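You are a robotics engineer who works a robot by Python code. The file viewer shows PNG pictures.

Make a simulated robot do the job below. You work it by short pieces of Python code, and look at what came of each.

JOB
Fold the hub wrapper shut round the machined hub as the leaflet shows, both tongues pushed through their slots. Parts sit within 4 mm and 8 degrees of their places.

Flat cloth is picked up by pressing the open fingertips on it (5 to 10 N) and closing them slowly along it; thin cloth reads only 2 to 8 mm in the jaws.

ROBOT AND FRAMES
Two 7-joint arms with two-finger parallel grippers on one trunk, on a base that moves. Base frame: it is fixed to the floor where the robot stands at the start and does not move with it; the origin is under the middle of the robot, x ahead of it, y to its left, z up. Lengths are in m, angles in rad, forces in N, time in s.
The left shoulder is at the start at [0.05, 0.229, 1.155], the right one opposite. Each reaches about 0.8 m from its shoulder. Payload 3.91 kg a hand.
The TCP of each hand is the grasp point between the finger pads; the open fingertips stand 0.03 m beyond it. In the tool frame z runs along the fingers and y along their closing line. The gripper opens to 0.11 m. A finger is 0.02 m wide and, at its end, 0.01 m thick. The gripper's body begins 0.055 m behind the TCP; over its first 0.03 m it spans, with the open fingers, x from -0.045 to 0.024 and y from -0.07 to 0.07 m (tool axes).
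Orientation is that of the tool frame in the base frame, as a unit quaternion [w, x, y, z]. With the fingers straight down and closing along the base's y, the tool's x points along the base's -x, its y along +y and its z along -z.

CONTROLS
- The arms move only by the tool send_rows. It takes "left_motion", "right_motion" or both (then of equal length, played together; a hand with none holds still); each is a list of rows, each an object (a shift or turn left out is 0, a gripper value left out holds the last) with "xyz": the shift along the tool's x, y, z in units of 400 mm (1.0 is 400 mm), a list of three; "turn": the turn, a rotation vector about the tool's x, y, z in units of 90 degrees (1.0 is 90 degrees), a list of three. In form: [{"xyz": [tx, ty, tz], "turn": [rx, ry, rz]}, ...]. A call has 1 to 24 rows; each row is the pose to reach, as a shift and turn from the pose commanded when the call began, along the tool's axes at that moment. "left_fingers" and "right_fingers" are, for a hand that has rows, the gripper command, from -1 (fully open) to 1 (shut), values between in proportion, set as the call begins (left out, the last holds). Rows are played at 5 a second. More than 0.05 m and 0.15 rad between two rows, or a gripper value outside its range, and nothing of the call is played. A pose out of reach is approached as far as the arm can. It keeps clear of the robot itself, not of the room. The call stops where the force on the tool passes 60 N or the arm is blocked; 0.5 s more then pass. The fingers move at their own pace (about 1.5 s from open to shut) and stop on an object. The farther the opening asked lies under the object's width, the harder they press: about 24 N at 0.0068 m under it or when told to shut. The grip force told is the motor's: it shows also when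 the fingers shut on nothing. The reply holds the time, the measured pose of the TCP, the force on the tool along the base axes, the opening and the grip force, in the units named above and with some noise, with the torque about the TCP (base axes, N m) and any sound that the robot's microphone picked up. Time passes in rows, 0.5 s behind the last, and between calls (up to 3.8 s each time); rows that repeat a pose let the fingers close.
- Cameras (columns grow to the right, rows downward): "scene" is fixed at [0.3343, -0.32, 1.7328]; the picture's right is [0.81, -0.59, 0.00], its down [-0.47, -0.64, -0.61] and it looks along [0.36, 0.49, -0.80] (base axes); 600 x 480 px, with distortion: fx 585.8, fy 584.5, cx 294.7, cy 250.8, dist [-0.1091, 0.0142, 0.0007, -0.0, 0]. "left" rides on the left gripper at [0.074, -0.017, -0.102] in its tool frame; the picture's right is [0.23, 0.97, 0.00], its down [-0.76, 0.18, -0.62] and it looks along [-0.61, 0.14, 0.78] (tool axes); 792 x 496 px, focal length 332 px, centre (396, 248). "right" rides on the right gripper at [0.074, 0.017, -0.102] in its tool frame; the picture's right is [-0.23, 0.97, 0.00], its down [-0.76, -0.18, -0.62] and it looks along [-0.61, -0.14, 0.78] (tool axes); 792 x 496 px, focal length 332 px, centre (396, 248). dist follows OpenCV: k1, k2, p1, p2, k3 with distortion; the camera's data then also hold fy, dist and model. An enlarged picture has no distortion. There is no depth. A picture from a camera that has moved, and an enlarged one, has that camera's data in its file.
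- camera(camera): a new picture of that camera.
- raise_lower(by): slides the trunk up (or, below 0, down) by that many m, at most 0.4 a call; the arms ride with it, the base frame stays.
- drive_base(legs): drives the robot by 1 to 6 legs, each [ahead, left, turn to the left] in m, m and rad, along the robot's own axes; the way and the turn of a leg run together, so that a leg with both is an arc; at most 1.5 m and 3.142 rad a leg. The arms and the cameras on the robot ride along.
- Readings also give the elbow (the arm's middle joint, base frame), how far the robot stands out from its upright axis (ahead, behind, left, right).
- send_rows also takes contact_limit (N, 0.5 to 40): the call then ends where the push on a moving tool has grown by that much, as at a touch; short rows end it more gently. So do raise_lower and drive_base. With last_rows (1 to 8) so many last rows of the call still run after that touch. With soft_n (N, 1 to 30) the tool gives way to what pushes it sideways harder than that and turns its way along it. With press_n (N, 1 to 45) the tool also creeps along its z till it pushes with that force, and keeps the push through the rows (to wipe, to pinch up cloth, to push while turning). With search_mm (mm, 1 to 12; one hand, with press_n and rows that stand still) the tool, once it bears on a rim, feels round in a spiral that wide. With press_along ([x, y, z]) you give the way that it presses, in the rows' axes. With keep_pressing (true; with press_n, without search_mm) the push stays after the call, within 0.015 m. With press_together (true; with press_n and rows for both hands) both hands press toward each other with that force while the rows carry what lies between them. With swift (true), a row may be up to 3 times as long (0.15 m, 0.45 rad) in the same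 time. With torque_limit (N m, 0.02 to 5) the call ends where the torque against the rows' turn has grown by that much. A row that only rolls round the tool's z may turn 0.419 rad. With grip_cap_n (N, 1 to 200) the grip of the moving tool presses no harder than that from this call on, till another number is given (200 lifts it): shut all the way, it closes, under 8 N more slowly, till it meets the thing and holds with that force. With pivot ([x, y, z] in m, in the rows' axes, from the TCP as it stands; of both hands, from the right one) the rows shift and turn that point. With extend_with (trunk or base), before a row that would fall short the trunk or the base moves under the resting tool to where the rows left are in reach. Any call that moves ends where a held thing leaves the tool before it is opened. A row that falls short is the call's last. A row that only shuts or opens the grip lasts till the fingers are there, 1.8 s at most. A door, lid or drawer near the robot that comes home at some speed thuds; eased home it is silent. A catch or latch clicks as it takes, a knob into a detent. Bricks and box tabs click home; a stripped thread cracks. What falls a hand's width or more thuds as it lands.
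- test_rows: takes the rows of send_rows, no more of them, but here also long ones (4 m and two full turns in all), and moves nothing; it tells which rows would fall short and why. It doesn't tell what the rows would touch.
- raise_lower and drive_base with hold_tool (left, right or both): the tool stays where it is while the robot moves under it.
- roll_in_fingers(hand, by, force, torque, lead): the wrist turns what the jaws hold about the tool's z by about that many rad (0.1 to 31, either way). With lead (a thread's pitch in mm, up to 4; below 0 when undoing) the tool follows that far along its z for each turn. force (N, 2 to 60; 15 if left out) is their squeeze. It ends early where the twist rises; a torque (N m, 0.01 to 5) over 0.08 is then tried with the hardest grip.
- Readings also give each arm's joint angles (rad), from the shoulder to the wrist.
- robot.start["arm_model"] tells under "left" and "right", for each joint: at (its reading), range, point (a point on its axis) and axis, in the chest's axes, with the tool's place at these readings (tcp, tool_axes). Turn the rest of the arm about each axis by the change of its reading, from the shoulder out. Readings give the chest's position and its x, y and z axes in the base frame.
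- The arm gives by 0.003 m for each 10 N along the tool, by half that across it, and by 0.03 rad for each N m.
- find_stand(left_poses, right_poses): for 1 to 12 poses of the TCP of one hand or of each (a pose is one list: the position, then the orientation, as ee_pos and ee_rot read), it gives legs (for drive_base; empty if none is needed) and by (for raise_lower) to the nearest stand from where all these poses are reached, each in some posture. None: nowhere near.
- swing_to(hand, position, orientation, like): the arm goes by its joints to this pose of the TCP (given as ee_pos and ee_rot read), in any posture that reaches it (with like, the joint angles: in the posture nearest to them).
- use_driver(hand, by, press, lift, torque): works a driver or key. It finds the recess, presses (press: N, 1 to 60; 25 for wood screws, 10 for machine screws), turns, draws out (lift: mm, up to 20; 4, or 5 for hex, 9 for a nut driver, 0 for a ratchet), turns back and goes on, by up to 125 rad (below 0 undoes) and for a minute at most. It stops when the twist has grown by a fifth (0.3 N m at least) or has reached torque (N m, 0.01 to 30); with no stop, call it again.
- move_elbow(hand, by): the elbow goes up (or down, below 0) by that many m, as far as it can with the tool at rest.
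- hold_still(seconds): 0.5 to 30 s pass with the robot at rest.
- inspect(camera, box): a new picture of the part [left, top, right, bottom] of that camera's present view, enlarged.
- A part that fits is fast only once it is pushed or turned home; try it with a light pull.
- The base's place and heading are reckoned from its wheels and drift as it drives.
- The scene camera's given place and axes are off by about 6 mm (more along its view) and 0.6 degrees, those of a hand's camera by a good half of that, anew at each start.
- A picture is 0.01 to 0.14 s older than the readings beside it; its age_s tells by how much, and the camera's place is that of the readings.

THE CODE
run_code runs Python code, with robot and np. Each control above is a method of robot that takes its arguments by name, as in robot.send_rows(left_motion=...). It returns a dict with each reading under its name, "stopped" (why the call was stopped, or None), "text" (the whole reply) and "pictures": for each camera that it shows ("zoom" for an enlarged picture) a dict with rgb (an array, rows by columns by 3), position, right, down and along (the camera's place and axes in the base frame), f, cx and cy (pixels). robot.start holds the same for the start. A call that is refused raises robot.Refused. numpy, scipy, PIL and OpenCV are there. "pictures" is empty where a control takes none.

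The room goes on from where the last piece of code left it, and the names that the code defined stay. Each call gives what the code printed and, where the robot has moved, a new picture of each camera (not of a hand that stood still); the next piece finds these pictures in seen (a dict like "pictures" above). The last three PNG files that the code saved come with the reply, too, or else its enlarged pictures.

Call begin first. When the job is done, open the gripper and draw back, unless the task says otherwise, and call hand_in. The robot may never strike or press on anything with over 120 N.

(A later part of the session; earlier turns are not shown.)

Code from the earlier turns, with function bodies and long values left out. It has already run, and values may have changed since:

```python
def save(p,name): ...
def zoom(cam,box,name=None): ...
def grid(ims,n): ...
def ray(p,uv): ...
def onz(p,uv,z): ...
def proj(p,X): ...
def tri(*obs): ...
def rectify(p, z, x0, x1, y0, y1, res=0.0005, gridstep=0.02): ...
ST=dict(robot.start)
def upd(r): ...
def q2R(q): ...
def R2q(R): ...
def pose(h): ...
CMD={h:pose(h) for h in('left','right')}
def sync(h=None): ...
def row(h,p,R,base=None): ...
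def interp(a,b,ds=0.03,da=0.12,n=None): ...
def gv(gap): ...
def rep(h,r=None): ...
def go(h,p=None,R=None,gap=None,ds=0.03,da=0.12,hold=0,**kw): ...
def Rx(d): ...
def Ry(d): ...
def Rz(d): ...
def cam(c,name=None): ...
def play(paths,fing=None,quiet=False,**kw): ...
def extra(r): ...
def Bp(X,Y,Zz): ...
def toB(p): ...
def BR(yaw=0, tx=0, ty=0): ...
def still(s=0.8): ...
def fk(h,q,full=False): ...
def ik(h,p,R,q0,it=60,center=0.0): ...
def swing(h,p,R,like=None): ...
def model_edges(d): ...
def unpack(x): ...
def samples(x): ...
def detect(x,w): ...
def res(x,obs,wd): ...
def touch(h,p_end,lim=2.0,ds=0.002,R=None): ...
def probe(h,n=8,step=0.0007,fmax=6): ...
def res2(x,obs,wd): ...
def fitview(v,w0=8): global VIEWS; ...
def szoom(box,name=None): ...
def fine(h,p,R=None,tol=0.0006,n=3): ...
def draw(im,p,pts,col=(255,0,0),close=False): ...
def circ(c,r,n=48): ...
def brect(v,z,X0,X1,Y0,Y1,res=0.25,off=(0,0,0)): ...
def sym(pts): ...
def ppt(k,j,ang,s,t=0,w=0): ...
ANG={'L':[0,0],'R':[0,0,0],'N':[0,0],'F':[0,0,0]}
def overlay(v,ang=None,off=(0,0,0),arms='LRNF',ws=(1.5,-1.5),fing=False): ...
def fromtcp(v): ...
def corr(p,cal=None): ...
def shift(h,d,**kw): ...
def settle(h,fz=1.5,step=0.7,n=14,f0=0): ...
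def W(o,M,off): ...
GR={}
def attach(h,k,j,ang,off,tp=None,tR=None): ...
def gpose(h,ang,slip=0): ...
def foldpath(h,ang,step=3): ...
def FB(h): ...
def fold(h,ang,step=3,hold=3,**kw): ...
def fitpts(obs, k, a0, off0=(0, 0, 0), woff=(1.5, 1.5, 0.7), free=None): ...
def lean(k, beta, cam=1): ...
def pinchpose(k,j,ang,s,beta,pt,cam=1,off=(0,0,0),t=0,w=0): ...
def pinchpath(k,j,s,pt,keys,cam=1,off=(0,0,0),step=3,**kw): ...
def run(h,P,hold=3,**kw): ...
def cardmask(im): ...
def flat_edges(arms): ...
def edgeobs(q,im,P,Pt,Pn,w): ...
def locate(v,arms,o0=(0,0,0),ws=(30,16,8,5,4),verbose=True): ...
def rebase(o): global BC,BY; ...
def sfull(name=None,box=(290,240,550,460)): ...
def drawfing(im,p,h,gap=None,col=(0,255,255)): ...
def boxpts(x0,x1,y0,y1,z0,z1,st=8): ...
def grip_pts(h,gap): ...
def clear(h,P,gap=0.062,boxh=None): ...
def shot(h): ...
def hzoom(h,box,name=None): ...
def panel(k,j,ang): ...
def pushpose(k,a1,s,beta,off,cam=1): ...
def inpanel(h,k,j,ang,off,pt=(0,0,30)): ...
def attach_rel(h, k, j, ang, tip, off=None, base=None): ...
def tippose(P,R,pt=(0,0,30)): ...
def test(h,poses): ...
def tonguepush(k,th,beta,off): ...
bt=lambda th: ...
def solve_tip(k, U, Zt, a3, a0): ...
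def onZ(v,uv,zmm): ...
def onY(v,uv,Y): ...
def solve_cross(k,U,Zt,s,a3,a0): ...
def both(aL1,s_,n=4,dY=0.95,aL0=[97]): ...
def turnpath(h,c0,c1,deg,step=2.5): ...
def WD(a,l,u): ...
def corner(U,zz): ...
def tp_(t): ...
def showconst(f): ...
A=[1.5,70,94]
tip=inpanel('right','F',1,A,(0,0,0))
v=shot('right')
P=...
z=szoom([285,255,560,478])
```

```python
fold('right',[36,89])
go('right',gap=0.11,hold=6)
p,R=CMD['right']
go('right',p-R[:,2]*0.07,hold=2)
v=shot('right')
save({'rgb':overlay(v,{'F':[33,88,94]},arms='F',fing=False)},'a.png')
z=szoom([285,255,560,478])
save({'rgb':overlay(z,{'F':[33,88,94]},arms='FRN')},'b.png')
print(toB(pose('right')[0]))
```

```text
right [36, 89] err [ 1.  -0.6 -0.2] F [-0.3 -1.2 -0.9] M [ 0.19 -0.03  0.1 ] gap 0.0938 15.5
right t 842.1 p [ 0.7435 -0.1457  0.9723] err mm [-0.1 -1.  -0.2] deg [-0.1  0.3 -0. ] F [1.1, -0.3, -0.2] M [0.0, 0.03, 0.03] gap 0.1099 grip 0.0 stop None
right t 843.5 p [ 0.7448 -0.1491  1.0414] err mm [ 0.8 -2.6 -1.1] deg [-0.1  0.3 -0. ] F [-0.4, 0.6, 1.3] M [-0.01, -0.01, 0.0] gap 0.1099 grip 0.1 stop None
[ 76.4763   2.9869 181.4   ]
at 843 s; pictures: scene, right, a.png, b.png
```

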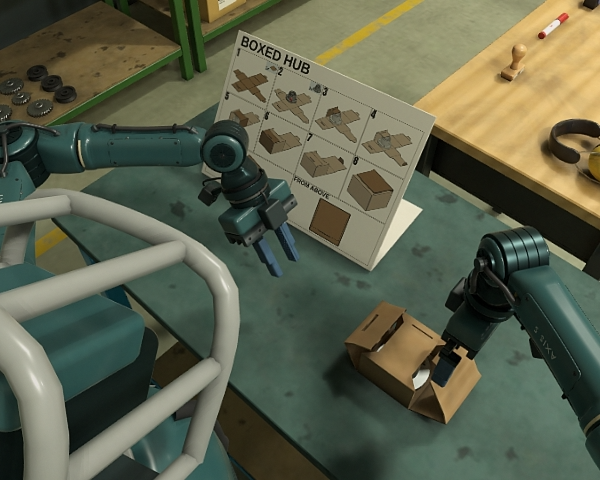

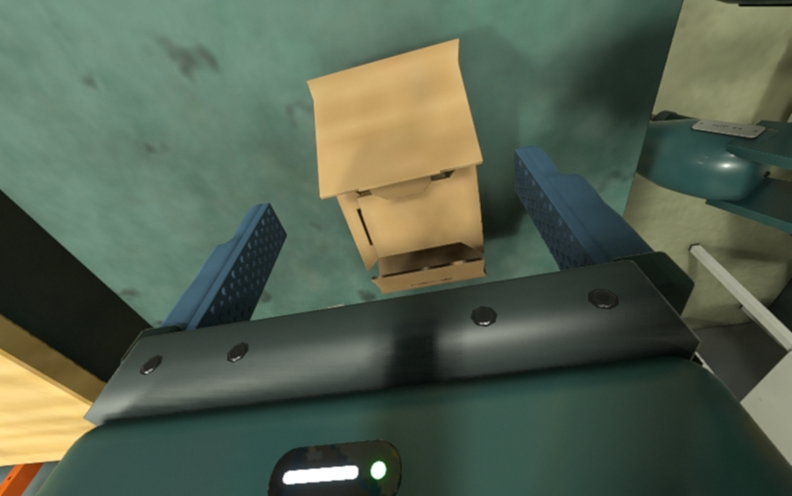

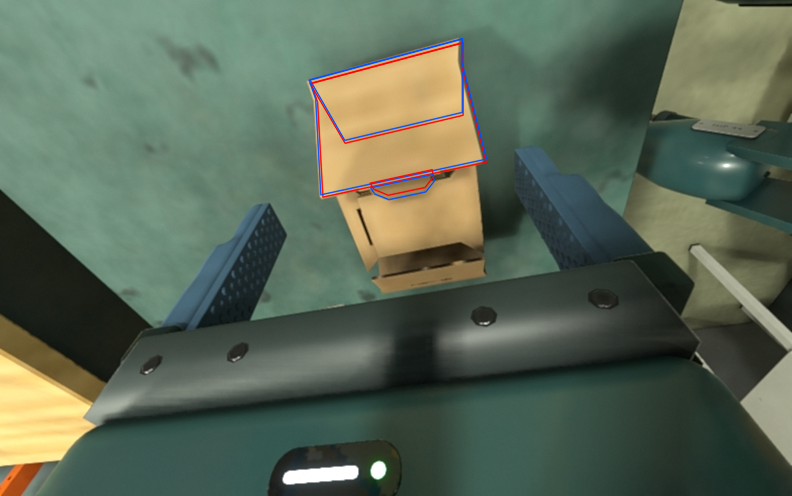

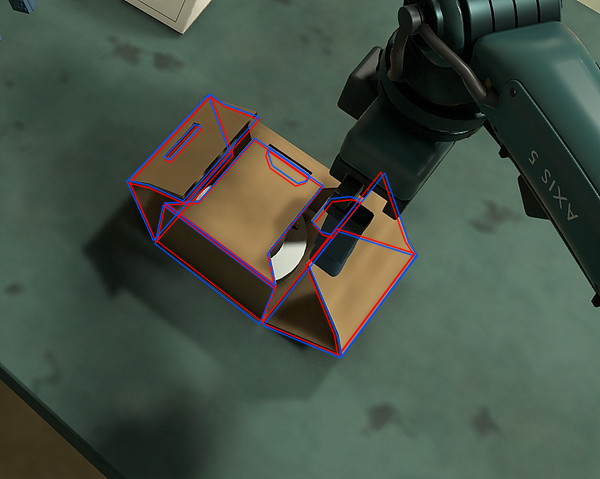

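```python
ANG['F']=[33,88,94]
print(np.round(lean('F',0,1),2)); print(np.round(BR(-180),2)); print(np.round(lean('F',0,-1),2)); print(np.round(BR(0),2))
print(np.round(BR(-90),2))
print(ST['right_joints'] if 'right_joints' in ST else [k for k in ST if 'right' in k])
pp=Bp(90,0,200) if False else None
import inspect as _I
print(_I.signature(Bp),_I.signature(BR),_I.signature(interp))
```

```text
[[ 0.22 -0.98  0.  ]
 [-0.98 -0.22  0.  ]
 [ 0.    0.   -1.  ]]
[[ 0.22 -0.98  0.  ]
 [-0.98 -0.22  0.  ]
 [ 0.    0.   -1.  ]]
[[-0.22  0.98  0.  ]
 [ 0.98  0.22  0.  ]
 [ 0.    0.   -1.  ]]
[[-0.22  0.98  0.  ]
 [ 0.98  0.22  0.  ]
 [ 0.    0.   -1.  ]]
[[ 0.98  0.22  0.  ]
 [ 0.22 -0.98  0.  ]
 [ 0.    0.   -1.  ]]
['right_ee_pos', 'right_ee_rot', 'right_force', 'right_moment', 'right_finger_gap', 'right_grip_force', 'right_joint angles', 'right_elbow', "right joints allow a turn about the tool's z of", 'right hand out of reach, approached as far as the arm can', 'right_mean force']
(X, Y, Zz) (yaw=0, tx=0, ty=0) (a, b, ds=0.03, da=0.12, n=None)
at 843 s; pictures: none, as the robot has not moved
```

```python
print(ST['right_joint angles'], ST["right joints allow a turn about the tool's z of"])
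p0=Bp(90,0,205)
P=interp(CMD['right'],(p0,BR(-180)))+[(p0,BR(y)) for y in np.linspace(-180,0,29)[1:]]
ok=test('right',P)
if ok:
    run('right',P)
    print(ST['right_joint angles'], ST["right joints allow a turn about the tool's z of"])
    v=shot('right')
    save({'rgb':overlay(v,{'F':[33,88,94]},arms='FRN',fing=False)},'a.png')
```

```text
[1.871, 0.503, -1.827, 1.566, -1.288, 1.447, 2.536] [0.524, -5.585]
test(15 rows): right hand would fall short: row 15 (row 15: joint 3, 7 at its end (1 is at the shoulder); short by 0.002 m and 2.304 rad; another posture of the arm reaches the last pose; with extend_with the robot looks for a place from which the rows are in reach)
at 843 s; pictures: scene
```

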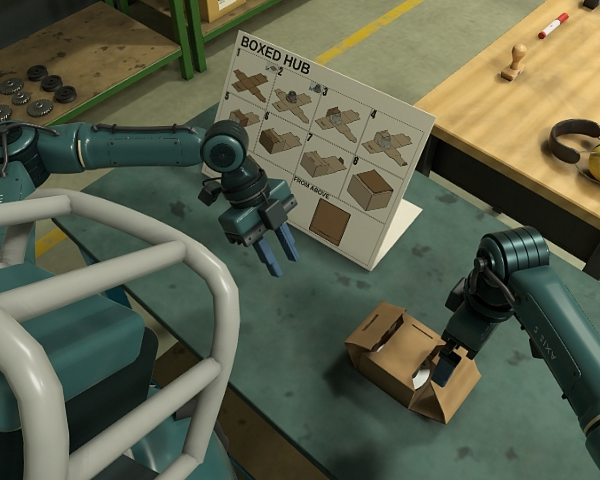

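```python
P=interp(CMD['right'],(p0,BR(-180)))+[(p0,BR(y)) for y in np.linspace(-180,-90,15)[1:]]
if test('right',P):
    run('right',P,hold=1)
    P=[(p0,BR(y)) for y in np.linspace(-90,0,15)[1:]]
    if test('right',P):
        run('right',P)
print(ST['right_joint angles'], ST["right joints allow a turn about the tool's z of"])
v=shot('right')
save({'rgb':overlay(v,{'F':[33,88,94]},arms='FRN',fing=False)},'a.png')
z=szoom([285,255,560,478])
save({'rgb':overlay(z,{'F':[33,88,94]},arms='FRN')},'b.png')
```

```text
test(15 rows): every row is in reach
right [ 93.1  -0.8 205.5] err [ 3.1 -0.8  0.5] F [ 0.1 -0.2  0. ] M [ 0.01 -0.01  0.02] gap 0.1099 0.1
test(14 rows): every row is in reach
right [ 91.6  -0.9 203.9] err [ 1.6 -0.9 -1.1] F [-0.4 -0.   0.6] M [-0.04  0.01 -0.05] gap 0.1099 0.0
[1.772, 0.557, -1.621, 1.588, -1.396, 1.623, -0.586] [3.665, -2.443]
at 850 s; pictures: scene, right, a.png, b.png
```

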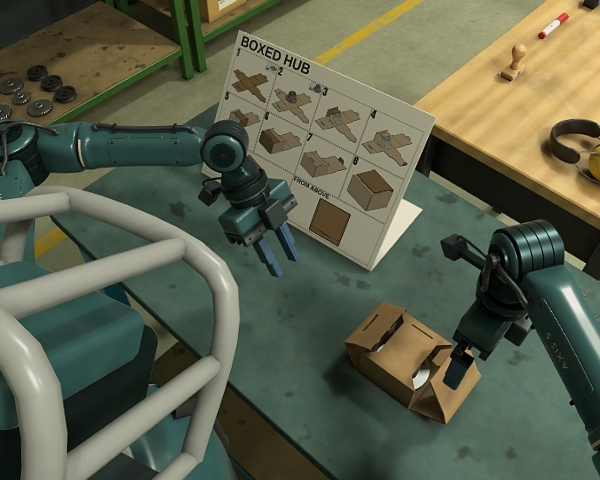

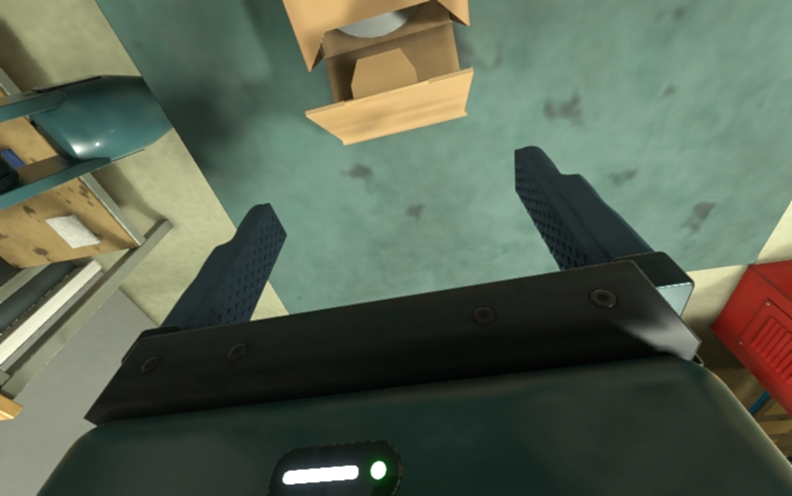

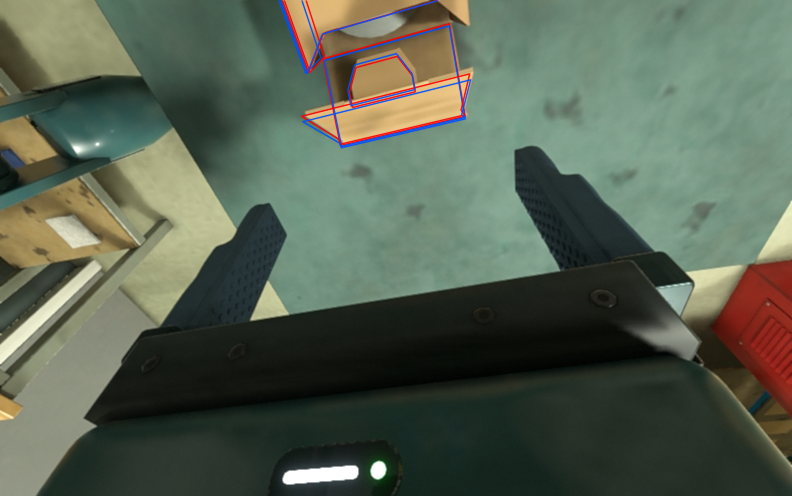

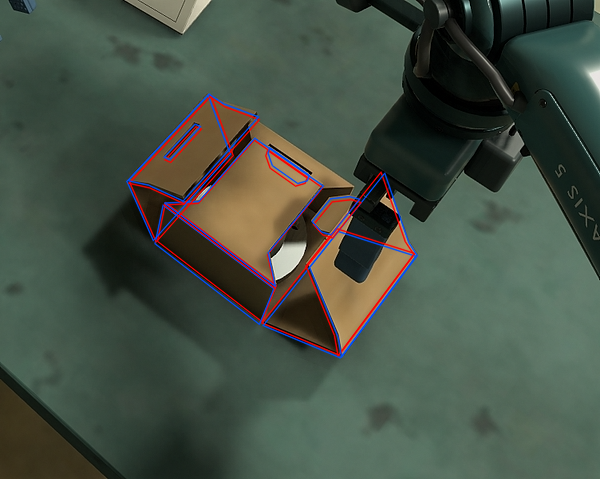

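```python
A=[34,88,94]; b0=A[0]+A[1]-180
G=pinchpose('F',1,A,35,b0,(0,0,25),cam=-1,off=(-1.5,1,0))
pre=(G[0]-G[1][:,2]*0.035,G[1])
up=(pre[0]+np.array([0,0,0.03]),pre[1])
P=interp(CMD['right'],up)+interp(up,pre)+interp(pre,G)
print(toB(pre[0]),toB(G[0]))
clear('right',P,0.11,66); test('right',P)
Q=[pinchpose('F',1,a,35,a[0]+a[1]-180,(0,0,25),cam=-1,off=(-1.5,1,0)) for a in ([45,86,94],[60,82,94],[75,78,94],[88.5,75,94],[89,82,94],[89,90,94])]
clear('right',Q,0.094,66); test('right',P[::2]+[G]+Q)
# path of the fingertips against the lid on the way in
for q in P[::2]:
    print(np.round(toB(q[0]+q[1][:,2]*0.03)),end=' ')
print(ppt('F',1,A,88))
```

```text
[139.6025   1.     102.0085] [109.9209   1.      83.4613]
clear (table,hub) {'fing': (59, 28), 'body': (74, 113), 'cam': (172, 150), 'wrist': (113, 190)}
test(13 rows): every row is in reach
clear (table,hub) {'fing': (66, 1), 'body': (96, 85), 'cam': (186, 120), 'wrist': (144, 162)}
test(14 rows): every row is in reach
[ 92.   0. 167.] [ 97.   0. 152.] [102.   1. 139.] [107.   1. 127.] [114.   1. 116.] [114.   1.  86.] [84.  1. 68.] [ 62.1339   0.     115.1599]
at 850 s; pictures: scene
```

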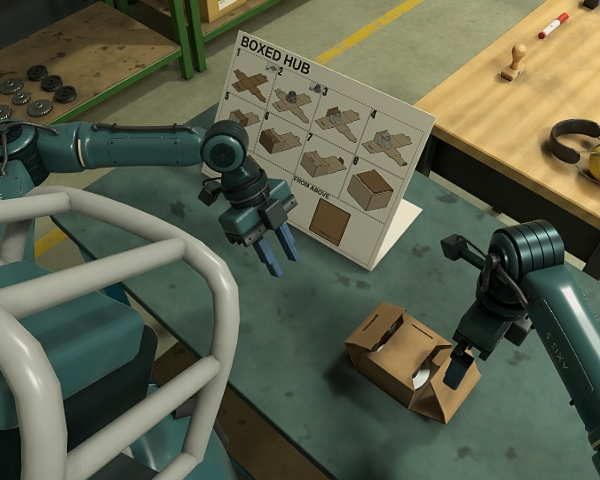

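```python
P=interp(CMD['right'],up)+interp(up,pre)
run('right',P)
v=shot('right')
save({'rgb':overlay(v,{'F':A},arms='F',fing=True)},'a.png')
z=szoom([335,290,495,450])
save({'rgb':overlay(z,{'F':A},arms='FRN')},'b.png'); save(z,'c.png')
```

```text
right [142.4   0.3 102. ] err [ 2.8 -0.7 -0. ] F [-0.1 -0.1  0.6] M [ 0.02 -0.03 -0.02] gap 0.1099 0.1
at 854 s; pictures: scene, right, a.png, b.png, c.png
```

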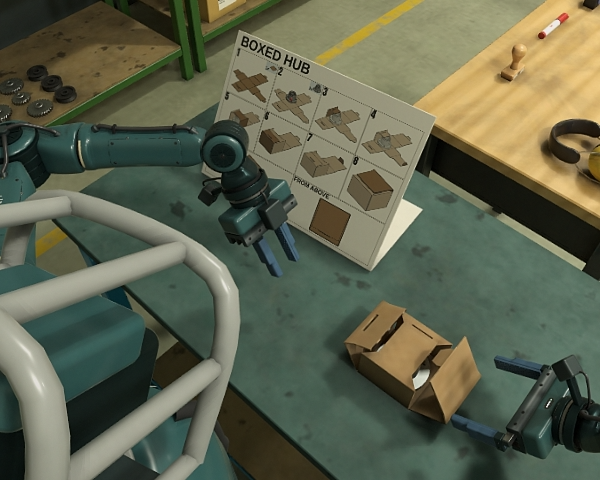

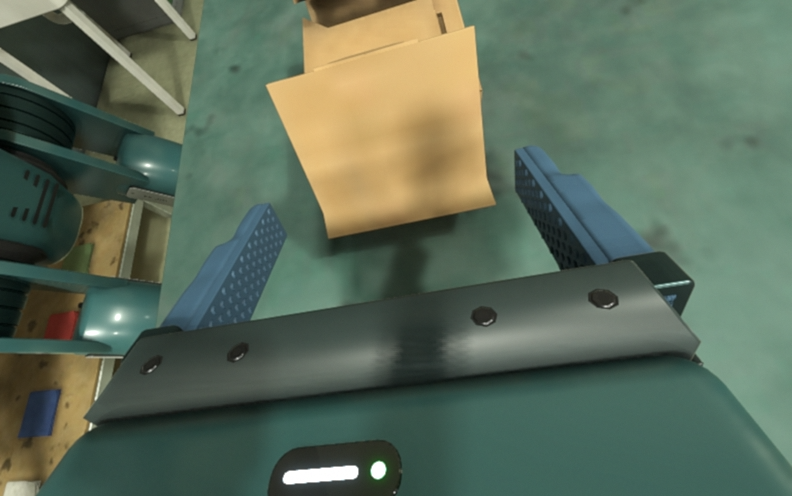

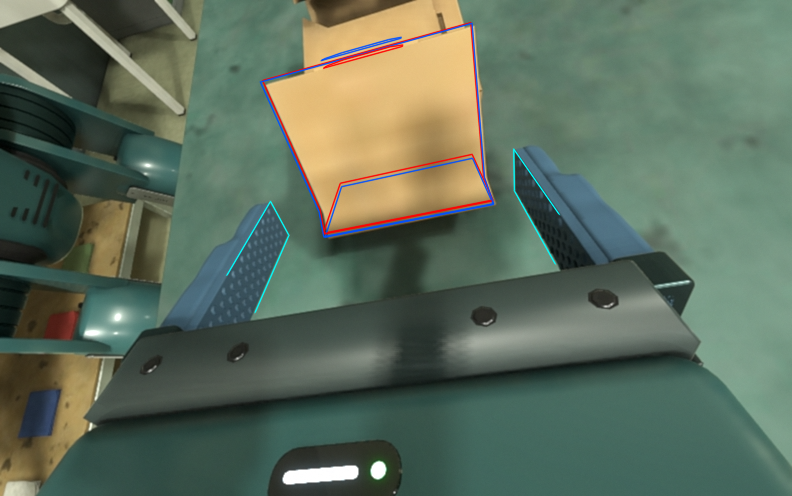

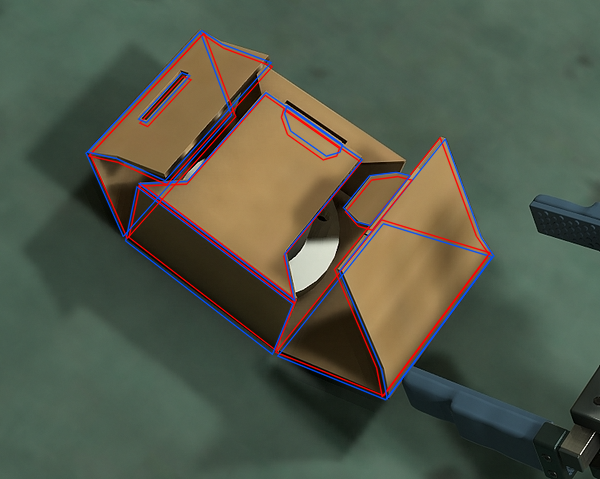

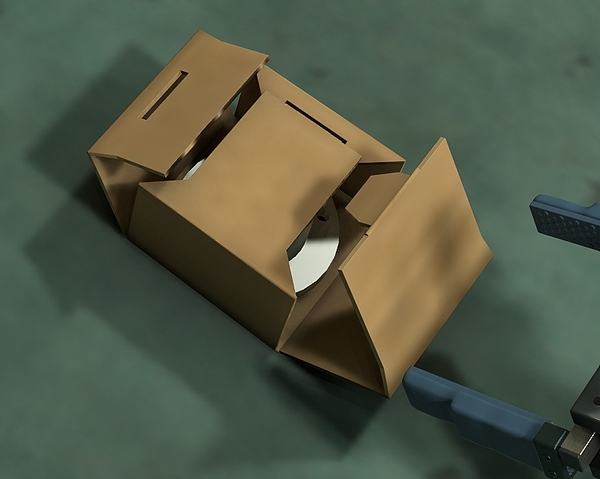

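```python
zz=hzoom('right',[250,10,520,250]); save(zz,'a.png')
obs=[(v,(1,88.1,-47.3,-1.5),(266.5,84)),(v,(1,88.1,47.3,-1.5),(474.5,26)),(v,(1,0,-51.2,-1.5),(329,238.5)),(v,(1,0,51.2,-1.5),(495,204))]
r1=fitpts(obs,'F',[34,88,94],free=[0,1]) if True else None
obs2=[(z,(1,88.1,-47.3,-1.5),(342,272)),(z,(1,88.1,47.3,-1.5),(444,139)),(z,(1,0,-51.2,-1.5),(388,398)),(z,(1,0,51.2,-1.5),(493,257)),(z,(0,0,-51.2,-1.5),(278,352))]
r2=fitpts(obs2,'F',[34,88,94],free=[0,1])
r3=fitpts(obs+obs2,'F',[34,88,94],free=[0,1])
```

```text
Traceback (most recent call last):
  File "code134", line 4, in <module>
    r1=fitpts(obs,'F',[34,88,94],free=[0,1]) if True else None
       ~~~~~~^^^^^^^^^^^^^^^^^^^^^^^^^^^^^^^
  File "code40", line 11, in fitpts
    s=least_squares(f,np.r_[a0,off0],loss='soft_l1');print('ang',np.round(s.x[:n],1),'off',np.round(s.x[n:],1),'res px',np.round(s.fun[:2*len(obs)]*1.5,1));return s.x[:n],s.x[n:]
  File "code40", line 10, in f
    return np.r_[r,(x[n:]-off0)/np.array(woff),(x[:n]-a0)/(np.full(n,100.) if free is None else np.array(free))]
                                               ~~~~~~~~~~^^~~~~~~~~~~~~~~~~~~~~~~~~~~~~~~~~~~~~~~~~~~~~~~~~~~~~
ValueError: operands could not be broadcast together with shapes (3,) (2,)
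at 854 s; pictures: a.png
```

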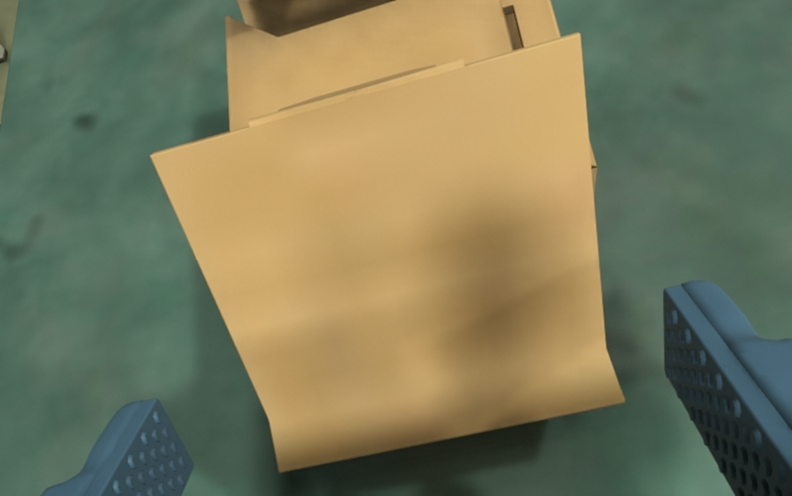

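```python
obs=[(zz,(1,88.1,-47.3,-1.5),(150,156)),(zz,(1,88.1,47.3,-1.5),(581,34)),(zz,(1,0,-51.2,-1.5),(279,472)),(zz,(1,0,51.2,-1.5),(625,402))]
r1=fitpts(obs,'F',[34,88,94])
obs2=[(z,(1,88.1,-47.3,-1.5),(342,272)),(z,(1,88.1,47.3,-1.5),(444,139)),(z,(1,0,-51.2,-1.5),(388,398)),(z,(1,0,51.2,-1.5),(493,257)),(z,(0,0,-51.2,-1.5),(278,352))]
r2=fitpts(obs2,'F',[34,88,94])
r3=fitpts(obs+obs2,'F',[34,88,94])
```

```text
ang [32.  90.7 94. ] off [-0.7  0.8  0.5] res px [ 0.1 -0.   0.   0.4 -1.9  0.1  0.8 -0.4]
ang [31.8 90.2 94. ] off [-1.2  0.8  0.3] res px [-1.3 -0.1  1.2  0.3  0.4  0.6  0.7 -1.6 -1.   0.9]
ang [31.8 90.5 94. ] off [-1.1  0.9  0.4] res px [-0.2  0.4  0.4  1.  -1.9 -0.5  0.4 -0.7 -1.6 -0.5  0.5 -0.3  1.   0.4  0.8 -2.2 -0.5  0.9]
at 854 s; pictures: none, as the robot has not moved
```

```python
rebase((-0.8,0.8,0.4))
A=[32,90.5,94]; ANG['F']=A; b0=A[0]+A[1]-180
G=pinchpose('F',1,A,35,b0,(0,0,25.5),cam=-1,off=(-2.3,0.7,0))
run('right',interp(CMD['right'],G,ds=0.008))
print(inpanel('right','F',1,A,(0,0,0)))
v=shot('right')
save({'rgb':overlay(v,{'F':A},arms='F',fing=True)},'a.png')
z=szoom([335,290,495,450])
save({'rgb':overlay(z,{'F':A},arms='F')},'b.png')
```

```text
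box at [ 0.7256 -0.0742  0.86  ] -76.82
right [113.6  -0.4  81.4] err [ 3.1 -1.1 -0.3] F [-0.7 -0.2 -0.2] M [ 0.    0.   -0.02] gap 0.1099 0.0
[34.3 -0.2  4. ]
at 856 s; pictures: scene, right, a.png, b.png
```

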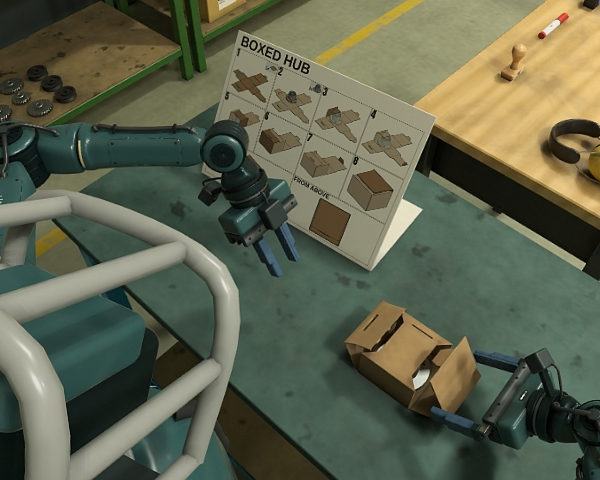

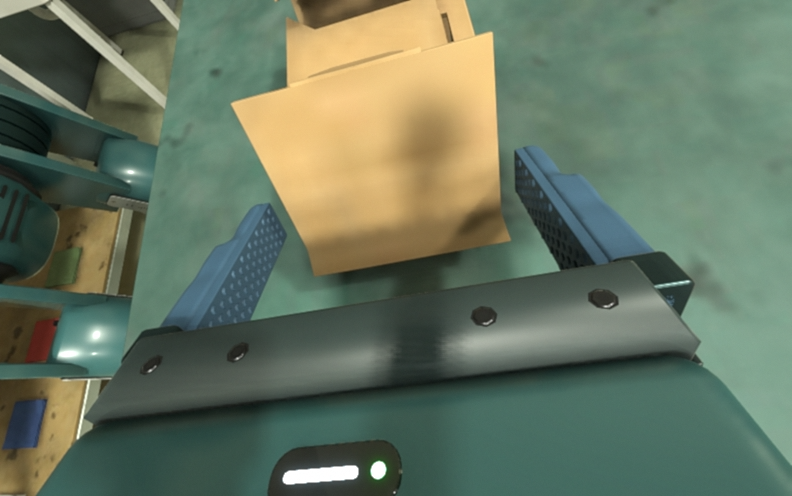

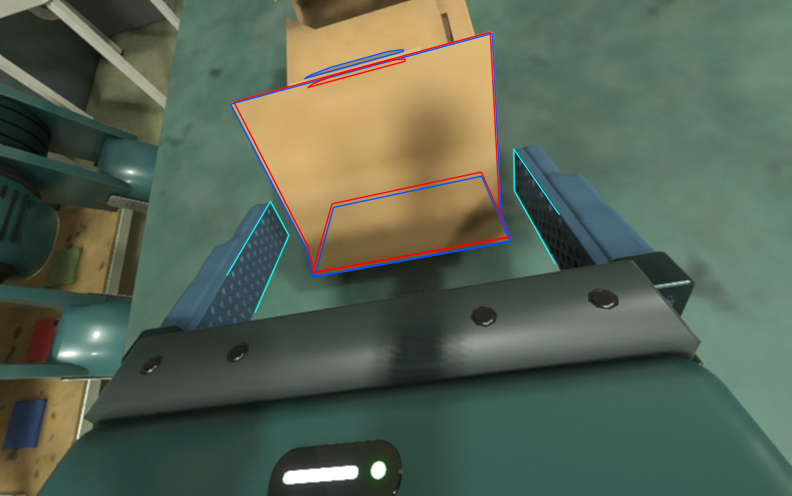

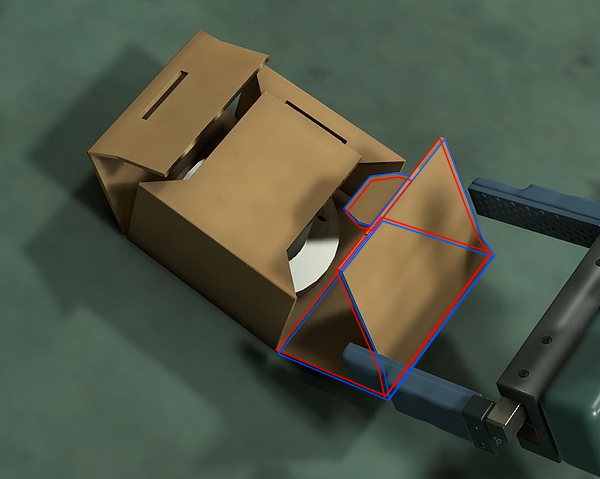

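```python
go('right',gap=0.085,hold=8,grip_cap_n=200)
tip=inpanel('right','F',1,A,(0,0,0)); print(tip)
v=shot('right')
save({'rgb':overlay(v,{'F':A},arms='F',fing=True)},'a.png')
zz=hzoom('right',[220,20,540,290]); save(zz,'b.png')
```

```text
right t 857.9 p [ 0.7512 -0.185   0.9414] err mm [-0.2 -3.4 -0.3] deg [ 0.  -0.1 -0.5] F [0.6, 0.4, 0.3] M [0.03, 0.0, -0.06] gap 0.0938 grip 21.9 stop None
[34.2 -0.1  3.9]
at 858 s; pictures: scene, right, a.png, b.png
```

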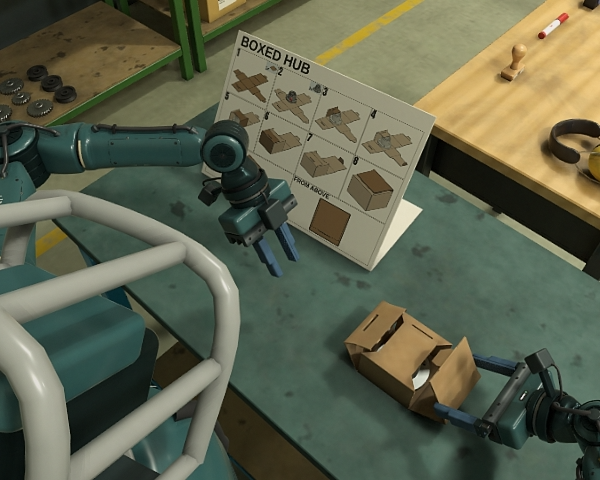

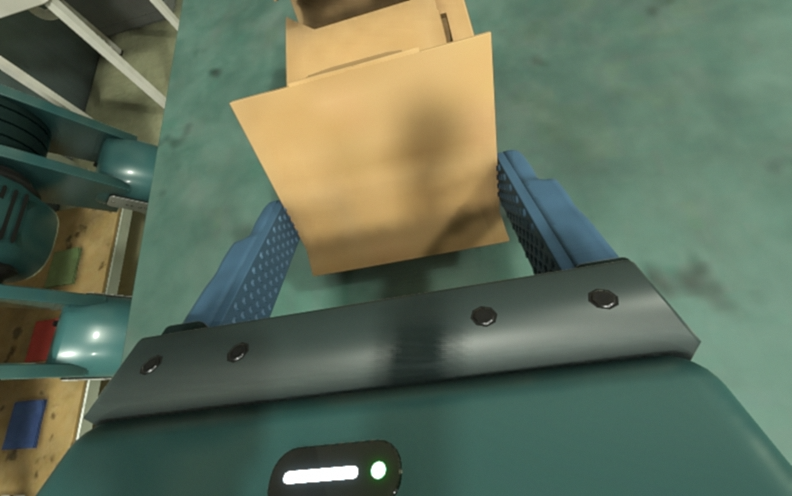

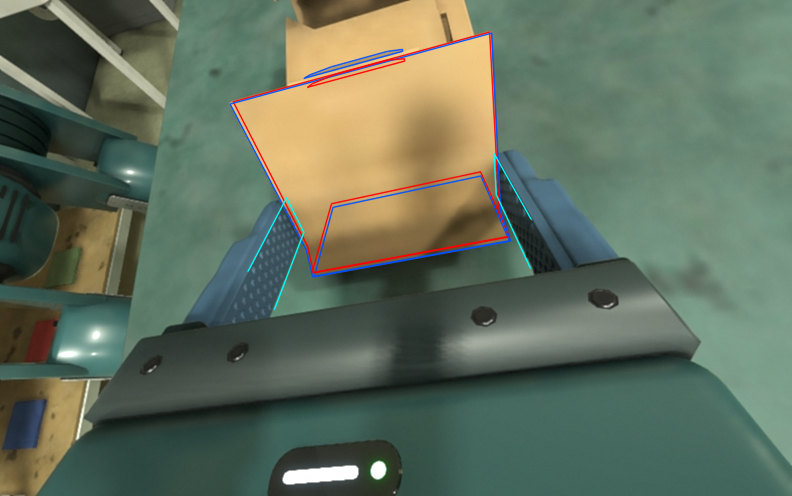

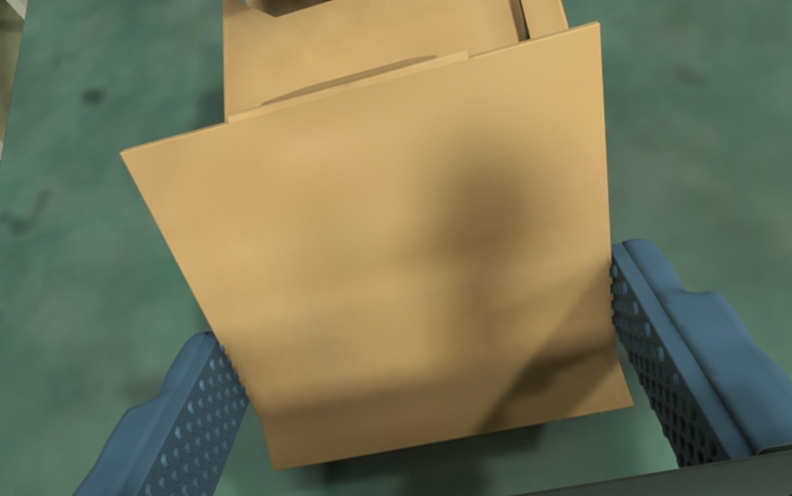

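```python
attach_rel('right','F',1,A[:2],(tip[0],0,tip[2]))
OFFN=(-1,1,0)
Pn=[pushpose('N',a,52,-50,OFFN) for a in (40,50,60,70,80,90)]
for q in Pn: print(toB(q[0]))
clear('left',Pn,0.05,66)
pre_l=(Pn[0][0]+np.array([0,0,0.04]),Pn[0][1])
P=interp(CMD['left'],pre_l)+interp(pre_l,Pn[0])
ok=test('left',P+Pn[1:])
if ok:
    run('left',P,fing={'left':gv(0.05)})
    vl=shot('left')
    save({'rgb':overlay(vl,{'F':A},arms='N',fing=True)},'a.png')
    z=szoom([315,270,495,450])
    save({'rgb':overlay(z,{'F':A},arms='FN')},'b.png')
```

```text
TCP in panel [ 34.2  -0.  -26.1]
off [-3.2  0.7  0.4]
[-121.9077    1.       45.3991]
[-115.6832    1.       51.9933]
[-108.4082    1.       57.4065]
[-100.3038    1.       61.4742]
[-91.6161   1.      64.0727]
[-82.6092   1.      65.1232]
clear (table,hub) {'fing': (18, 0), 'body': (62, 77), 'cam': (25, 130), 'wrist': (93, 154)}
test(12 rows): every row is in reach
left [-122.5    1.2   45.3] err [-0.6  0.2 -0.1] F [ 0.3 -0.8 -0.1] M [ 0.01 -0.02  0.02] gap 0.05 0.0
at 860 s; pictures: scene, left, a.png, b.png
```

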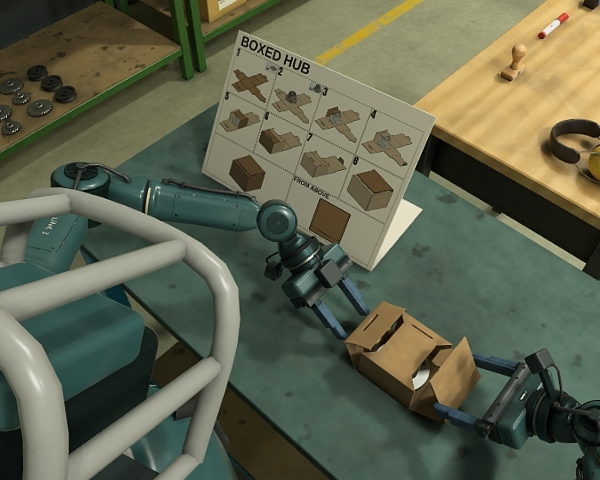

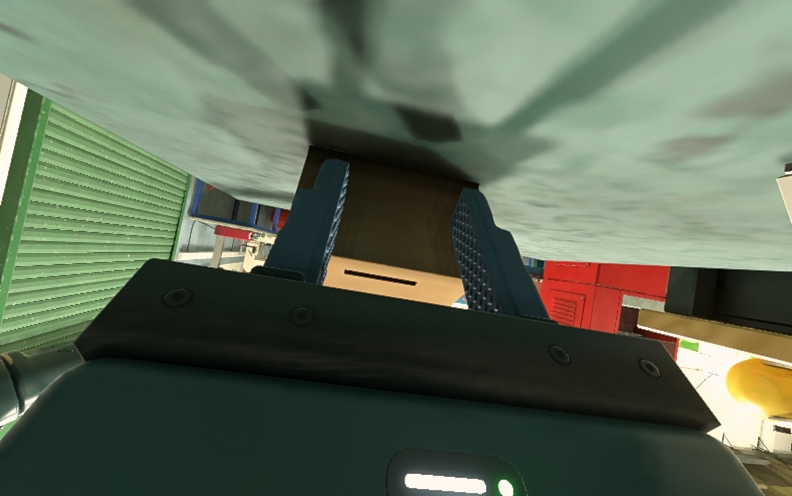

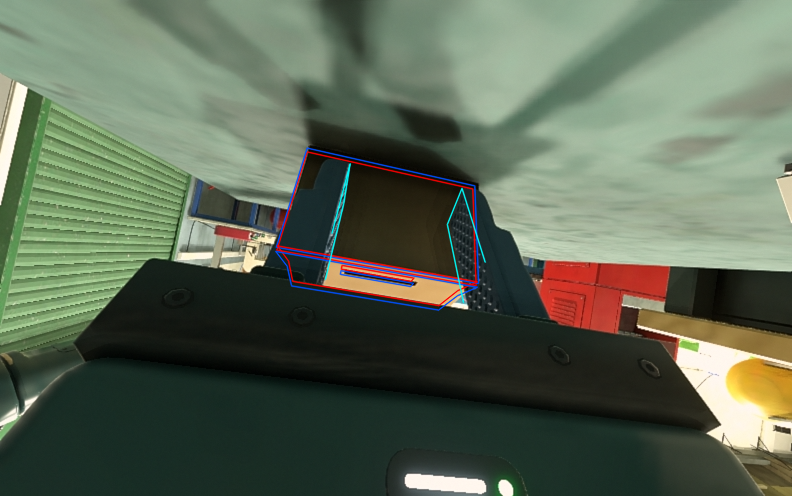

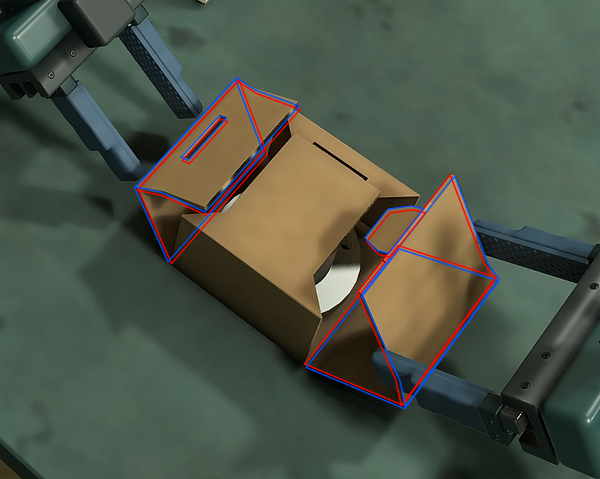

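```python
run('left',[pushpose('N',a,52,-50,OFFN) for a in np.arange(44,77,3)],hold=2)
fold('right',[50,87])
run('left',[pushpose('N',a,52,-50,OFFN) for a in np.arange(76,87,2)],hold=2)
fold('right',[65,84])
z=szoom([315,270,495,450])
save({'rgb':overlay(z,{'F':[65,84,94],'N':[86,93]},arms='FN')},'b.png')
v=shot('right')
save({'rgb':overlay(v,{'F':[65,84,94],'N':[86,93]},arms='FN')},'a.png')
```

```text
left [-97.4   0.7  62.5] err [-0.5 -0.3 -0.2] F [-0.5 -0.6  0.6] M [ 0.    0.01 -0.07] gap 0.05 0.1
right [50, 87] err [ 2.8 -0.1 -0.4] F [ 1.2 -1.1 -1. ] M [ 0.13 -0.07 -0.04] gap 0.0938 21.4
left [-87.4   2.3  64. ] err [-1.2  1.3 -0.9] F [-0.9 -0.1 -0.1] M [ 0.03 -0.01 -0.03] gap 0.05 0.0
right [65, 84] err [ 3.2  1.1 -0. ] F [-0.3  0.4 -2.5] M [0.06 0.04 0.04] gap 0.0938 21.7
at 868 s; pictures: scene, right, left, b.png, a.png
```

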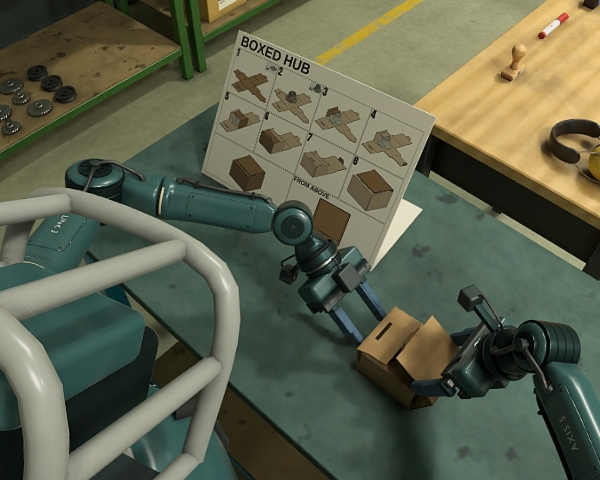

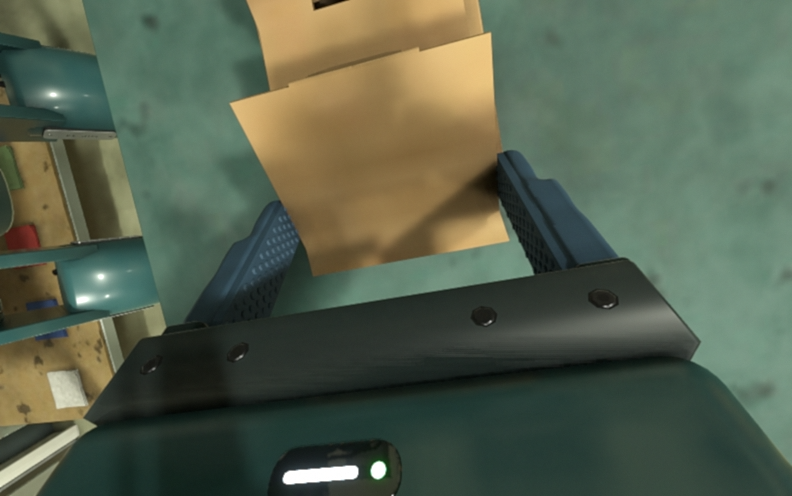

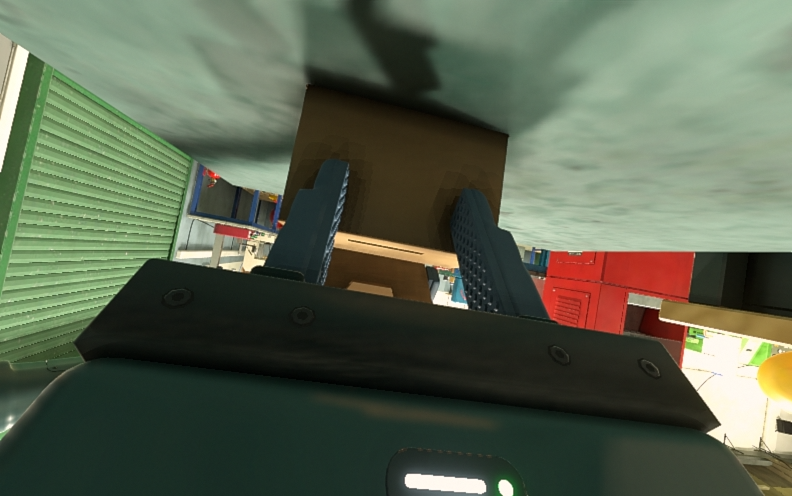

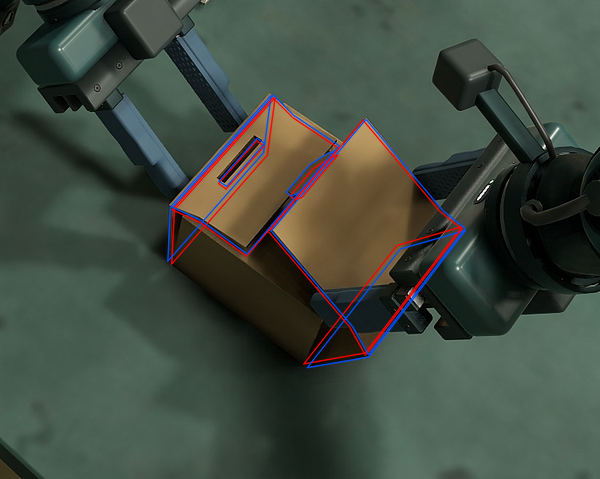

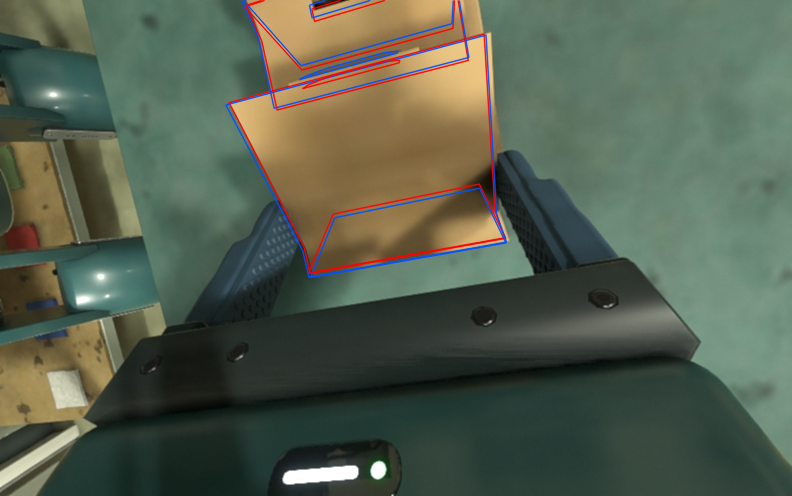

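```python
def lower(h,mm):
    # lower the grip model along the wall direction by mm (tool frame of the lid is ~ vertical)
    GR[h]['t']=GR[h]['t']+np.array([0,0,mm/1000])
lower('right',0.7)
fold('right',[76,78])
run('left',[pushpose('N',a,52,-50,OFFN) for a in (87,88,89)],hold=2)
fold('right',[86,75],step=2)
print(ppt('F',2,[86,75,94],20.6))
z=szoom([345,290,455,400]); save(z,'b.png')
zr=hzoom('right',[260,0,460,125]); save(zr,'a.png')
zl=hzoom('left',[300,190,480,310]); save(zl,'c.png')
```

```text
right [76, 78] err [3.7 0.6 0.4] F [ 1.6 -1.2 -0.1] M [ 0.2  -0.09  0.02] gap 0.0938 21.5
left [-83.2   0.5  65. ] err [ 0.3 -0.5 -0.1] F [-1.5 -0.3 -0.4] M [-0.   -0.01 -0.03] gap 0.0496 0.0
right [86, 75] err [2.9 0.4 0. ] F [ 1.6 -1.4 -1.4] M [ 0.19 -0.05  0.01] gap 0.0938 21.4
[-32.8629   0.      79.9145]
at 872 s; pictures: scene, right, left, b.png, a.png, c.png
```

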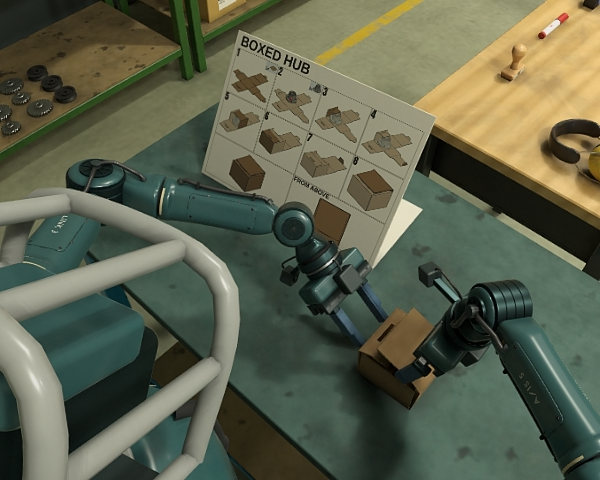

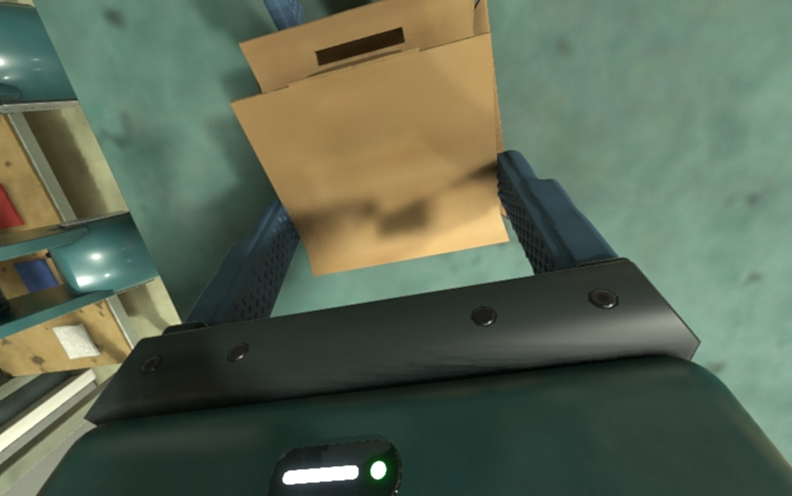

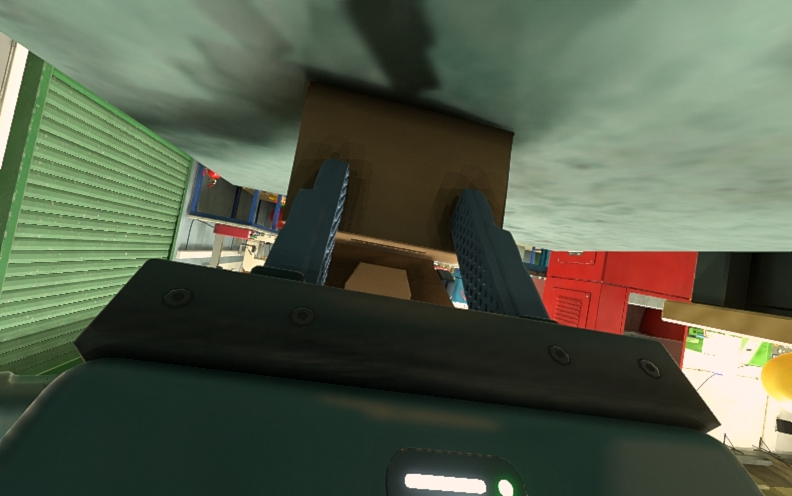

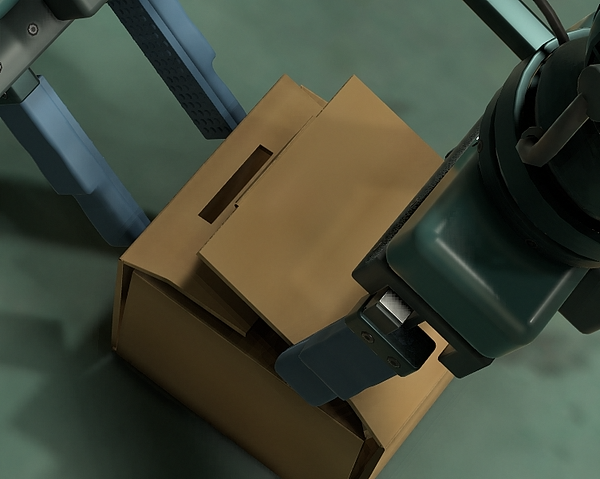

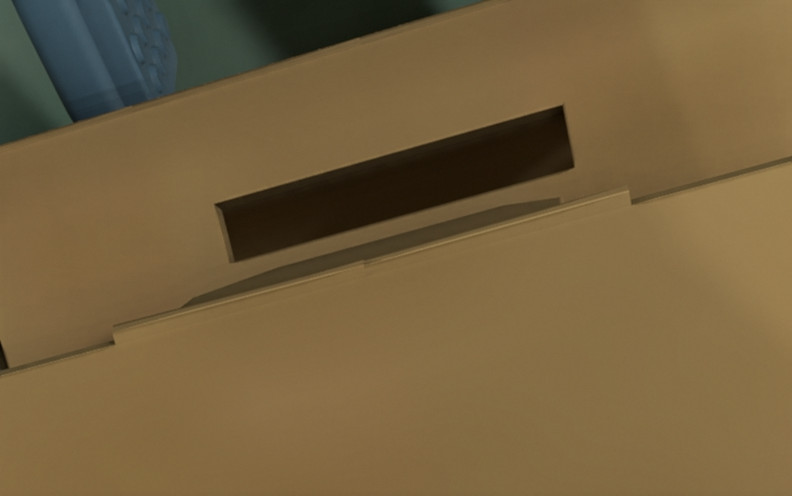

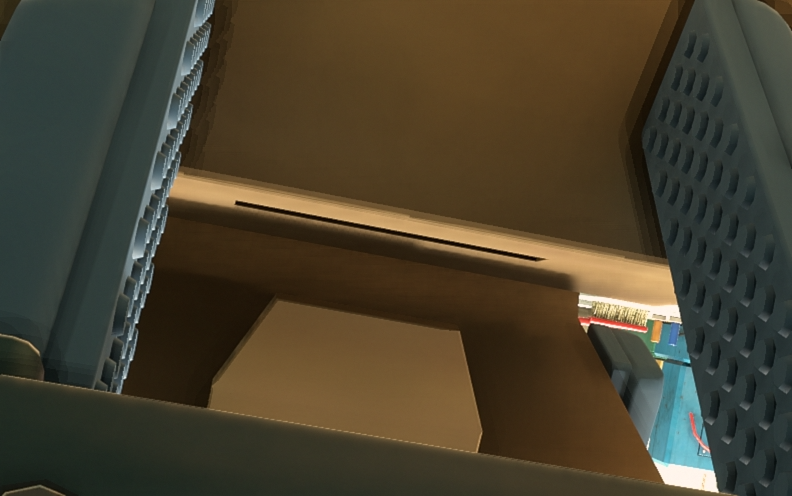

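```python
def onX(v,uv,X):
    a=onZ(v,uv,0); b=onZ(v,uv,200)
    t=(X-a[0])/(b[0]-a[0]); return a+(b-a)*t
for uv in [(215,204),(564,104),(231,263),(575,167)]: print('slot',onZ(zr,uv,69.5).round(1))
for uv in [(235,203),(543,260)]: print('slot L',onX(zl,uv,-37).round(1))
for uv in [(277,297),(461,330)]: print('tip L',onX(zl,uv,-34).round(1))
for uv in [(280,268),(500,206)]: print('tip R',onZ(zr,uv,80).round(1))
print(ppt('F',2,[86,75,94],20.6,0,-1.5))
save({'rgb':overlay(z,{'F':[86,75,94],'N':[87,93]},arms='FN')},'b.png')
```

```text
slot [-43.8 -17.7  69.5]
slot [-43.9  20.8  69.5]
slot [-38.  -17.7  69.5]
slot [-38.1  20.7  69.5]
slot L [-37.  -17.8  68.2]
slot L [-37.   21.8  68. ]
tip L [-34.  -10.4  78.8]
tip L [-34.   13.5  78.7]
tip R [-34.2 -10.3  80. ]
tip R [-34.3  12.8  80. ]
[-34.3117   0.      80.3027]
at 872 s; pictures: b.png
```

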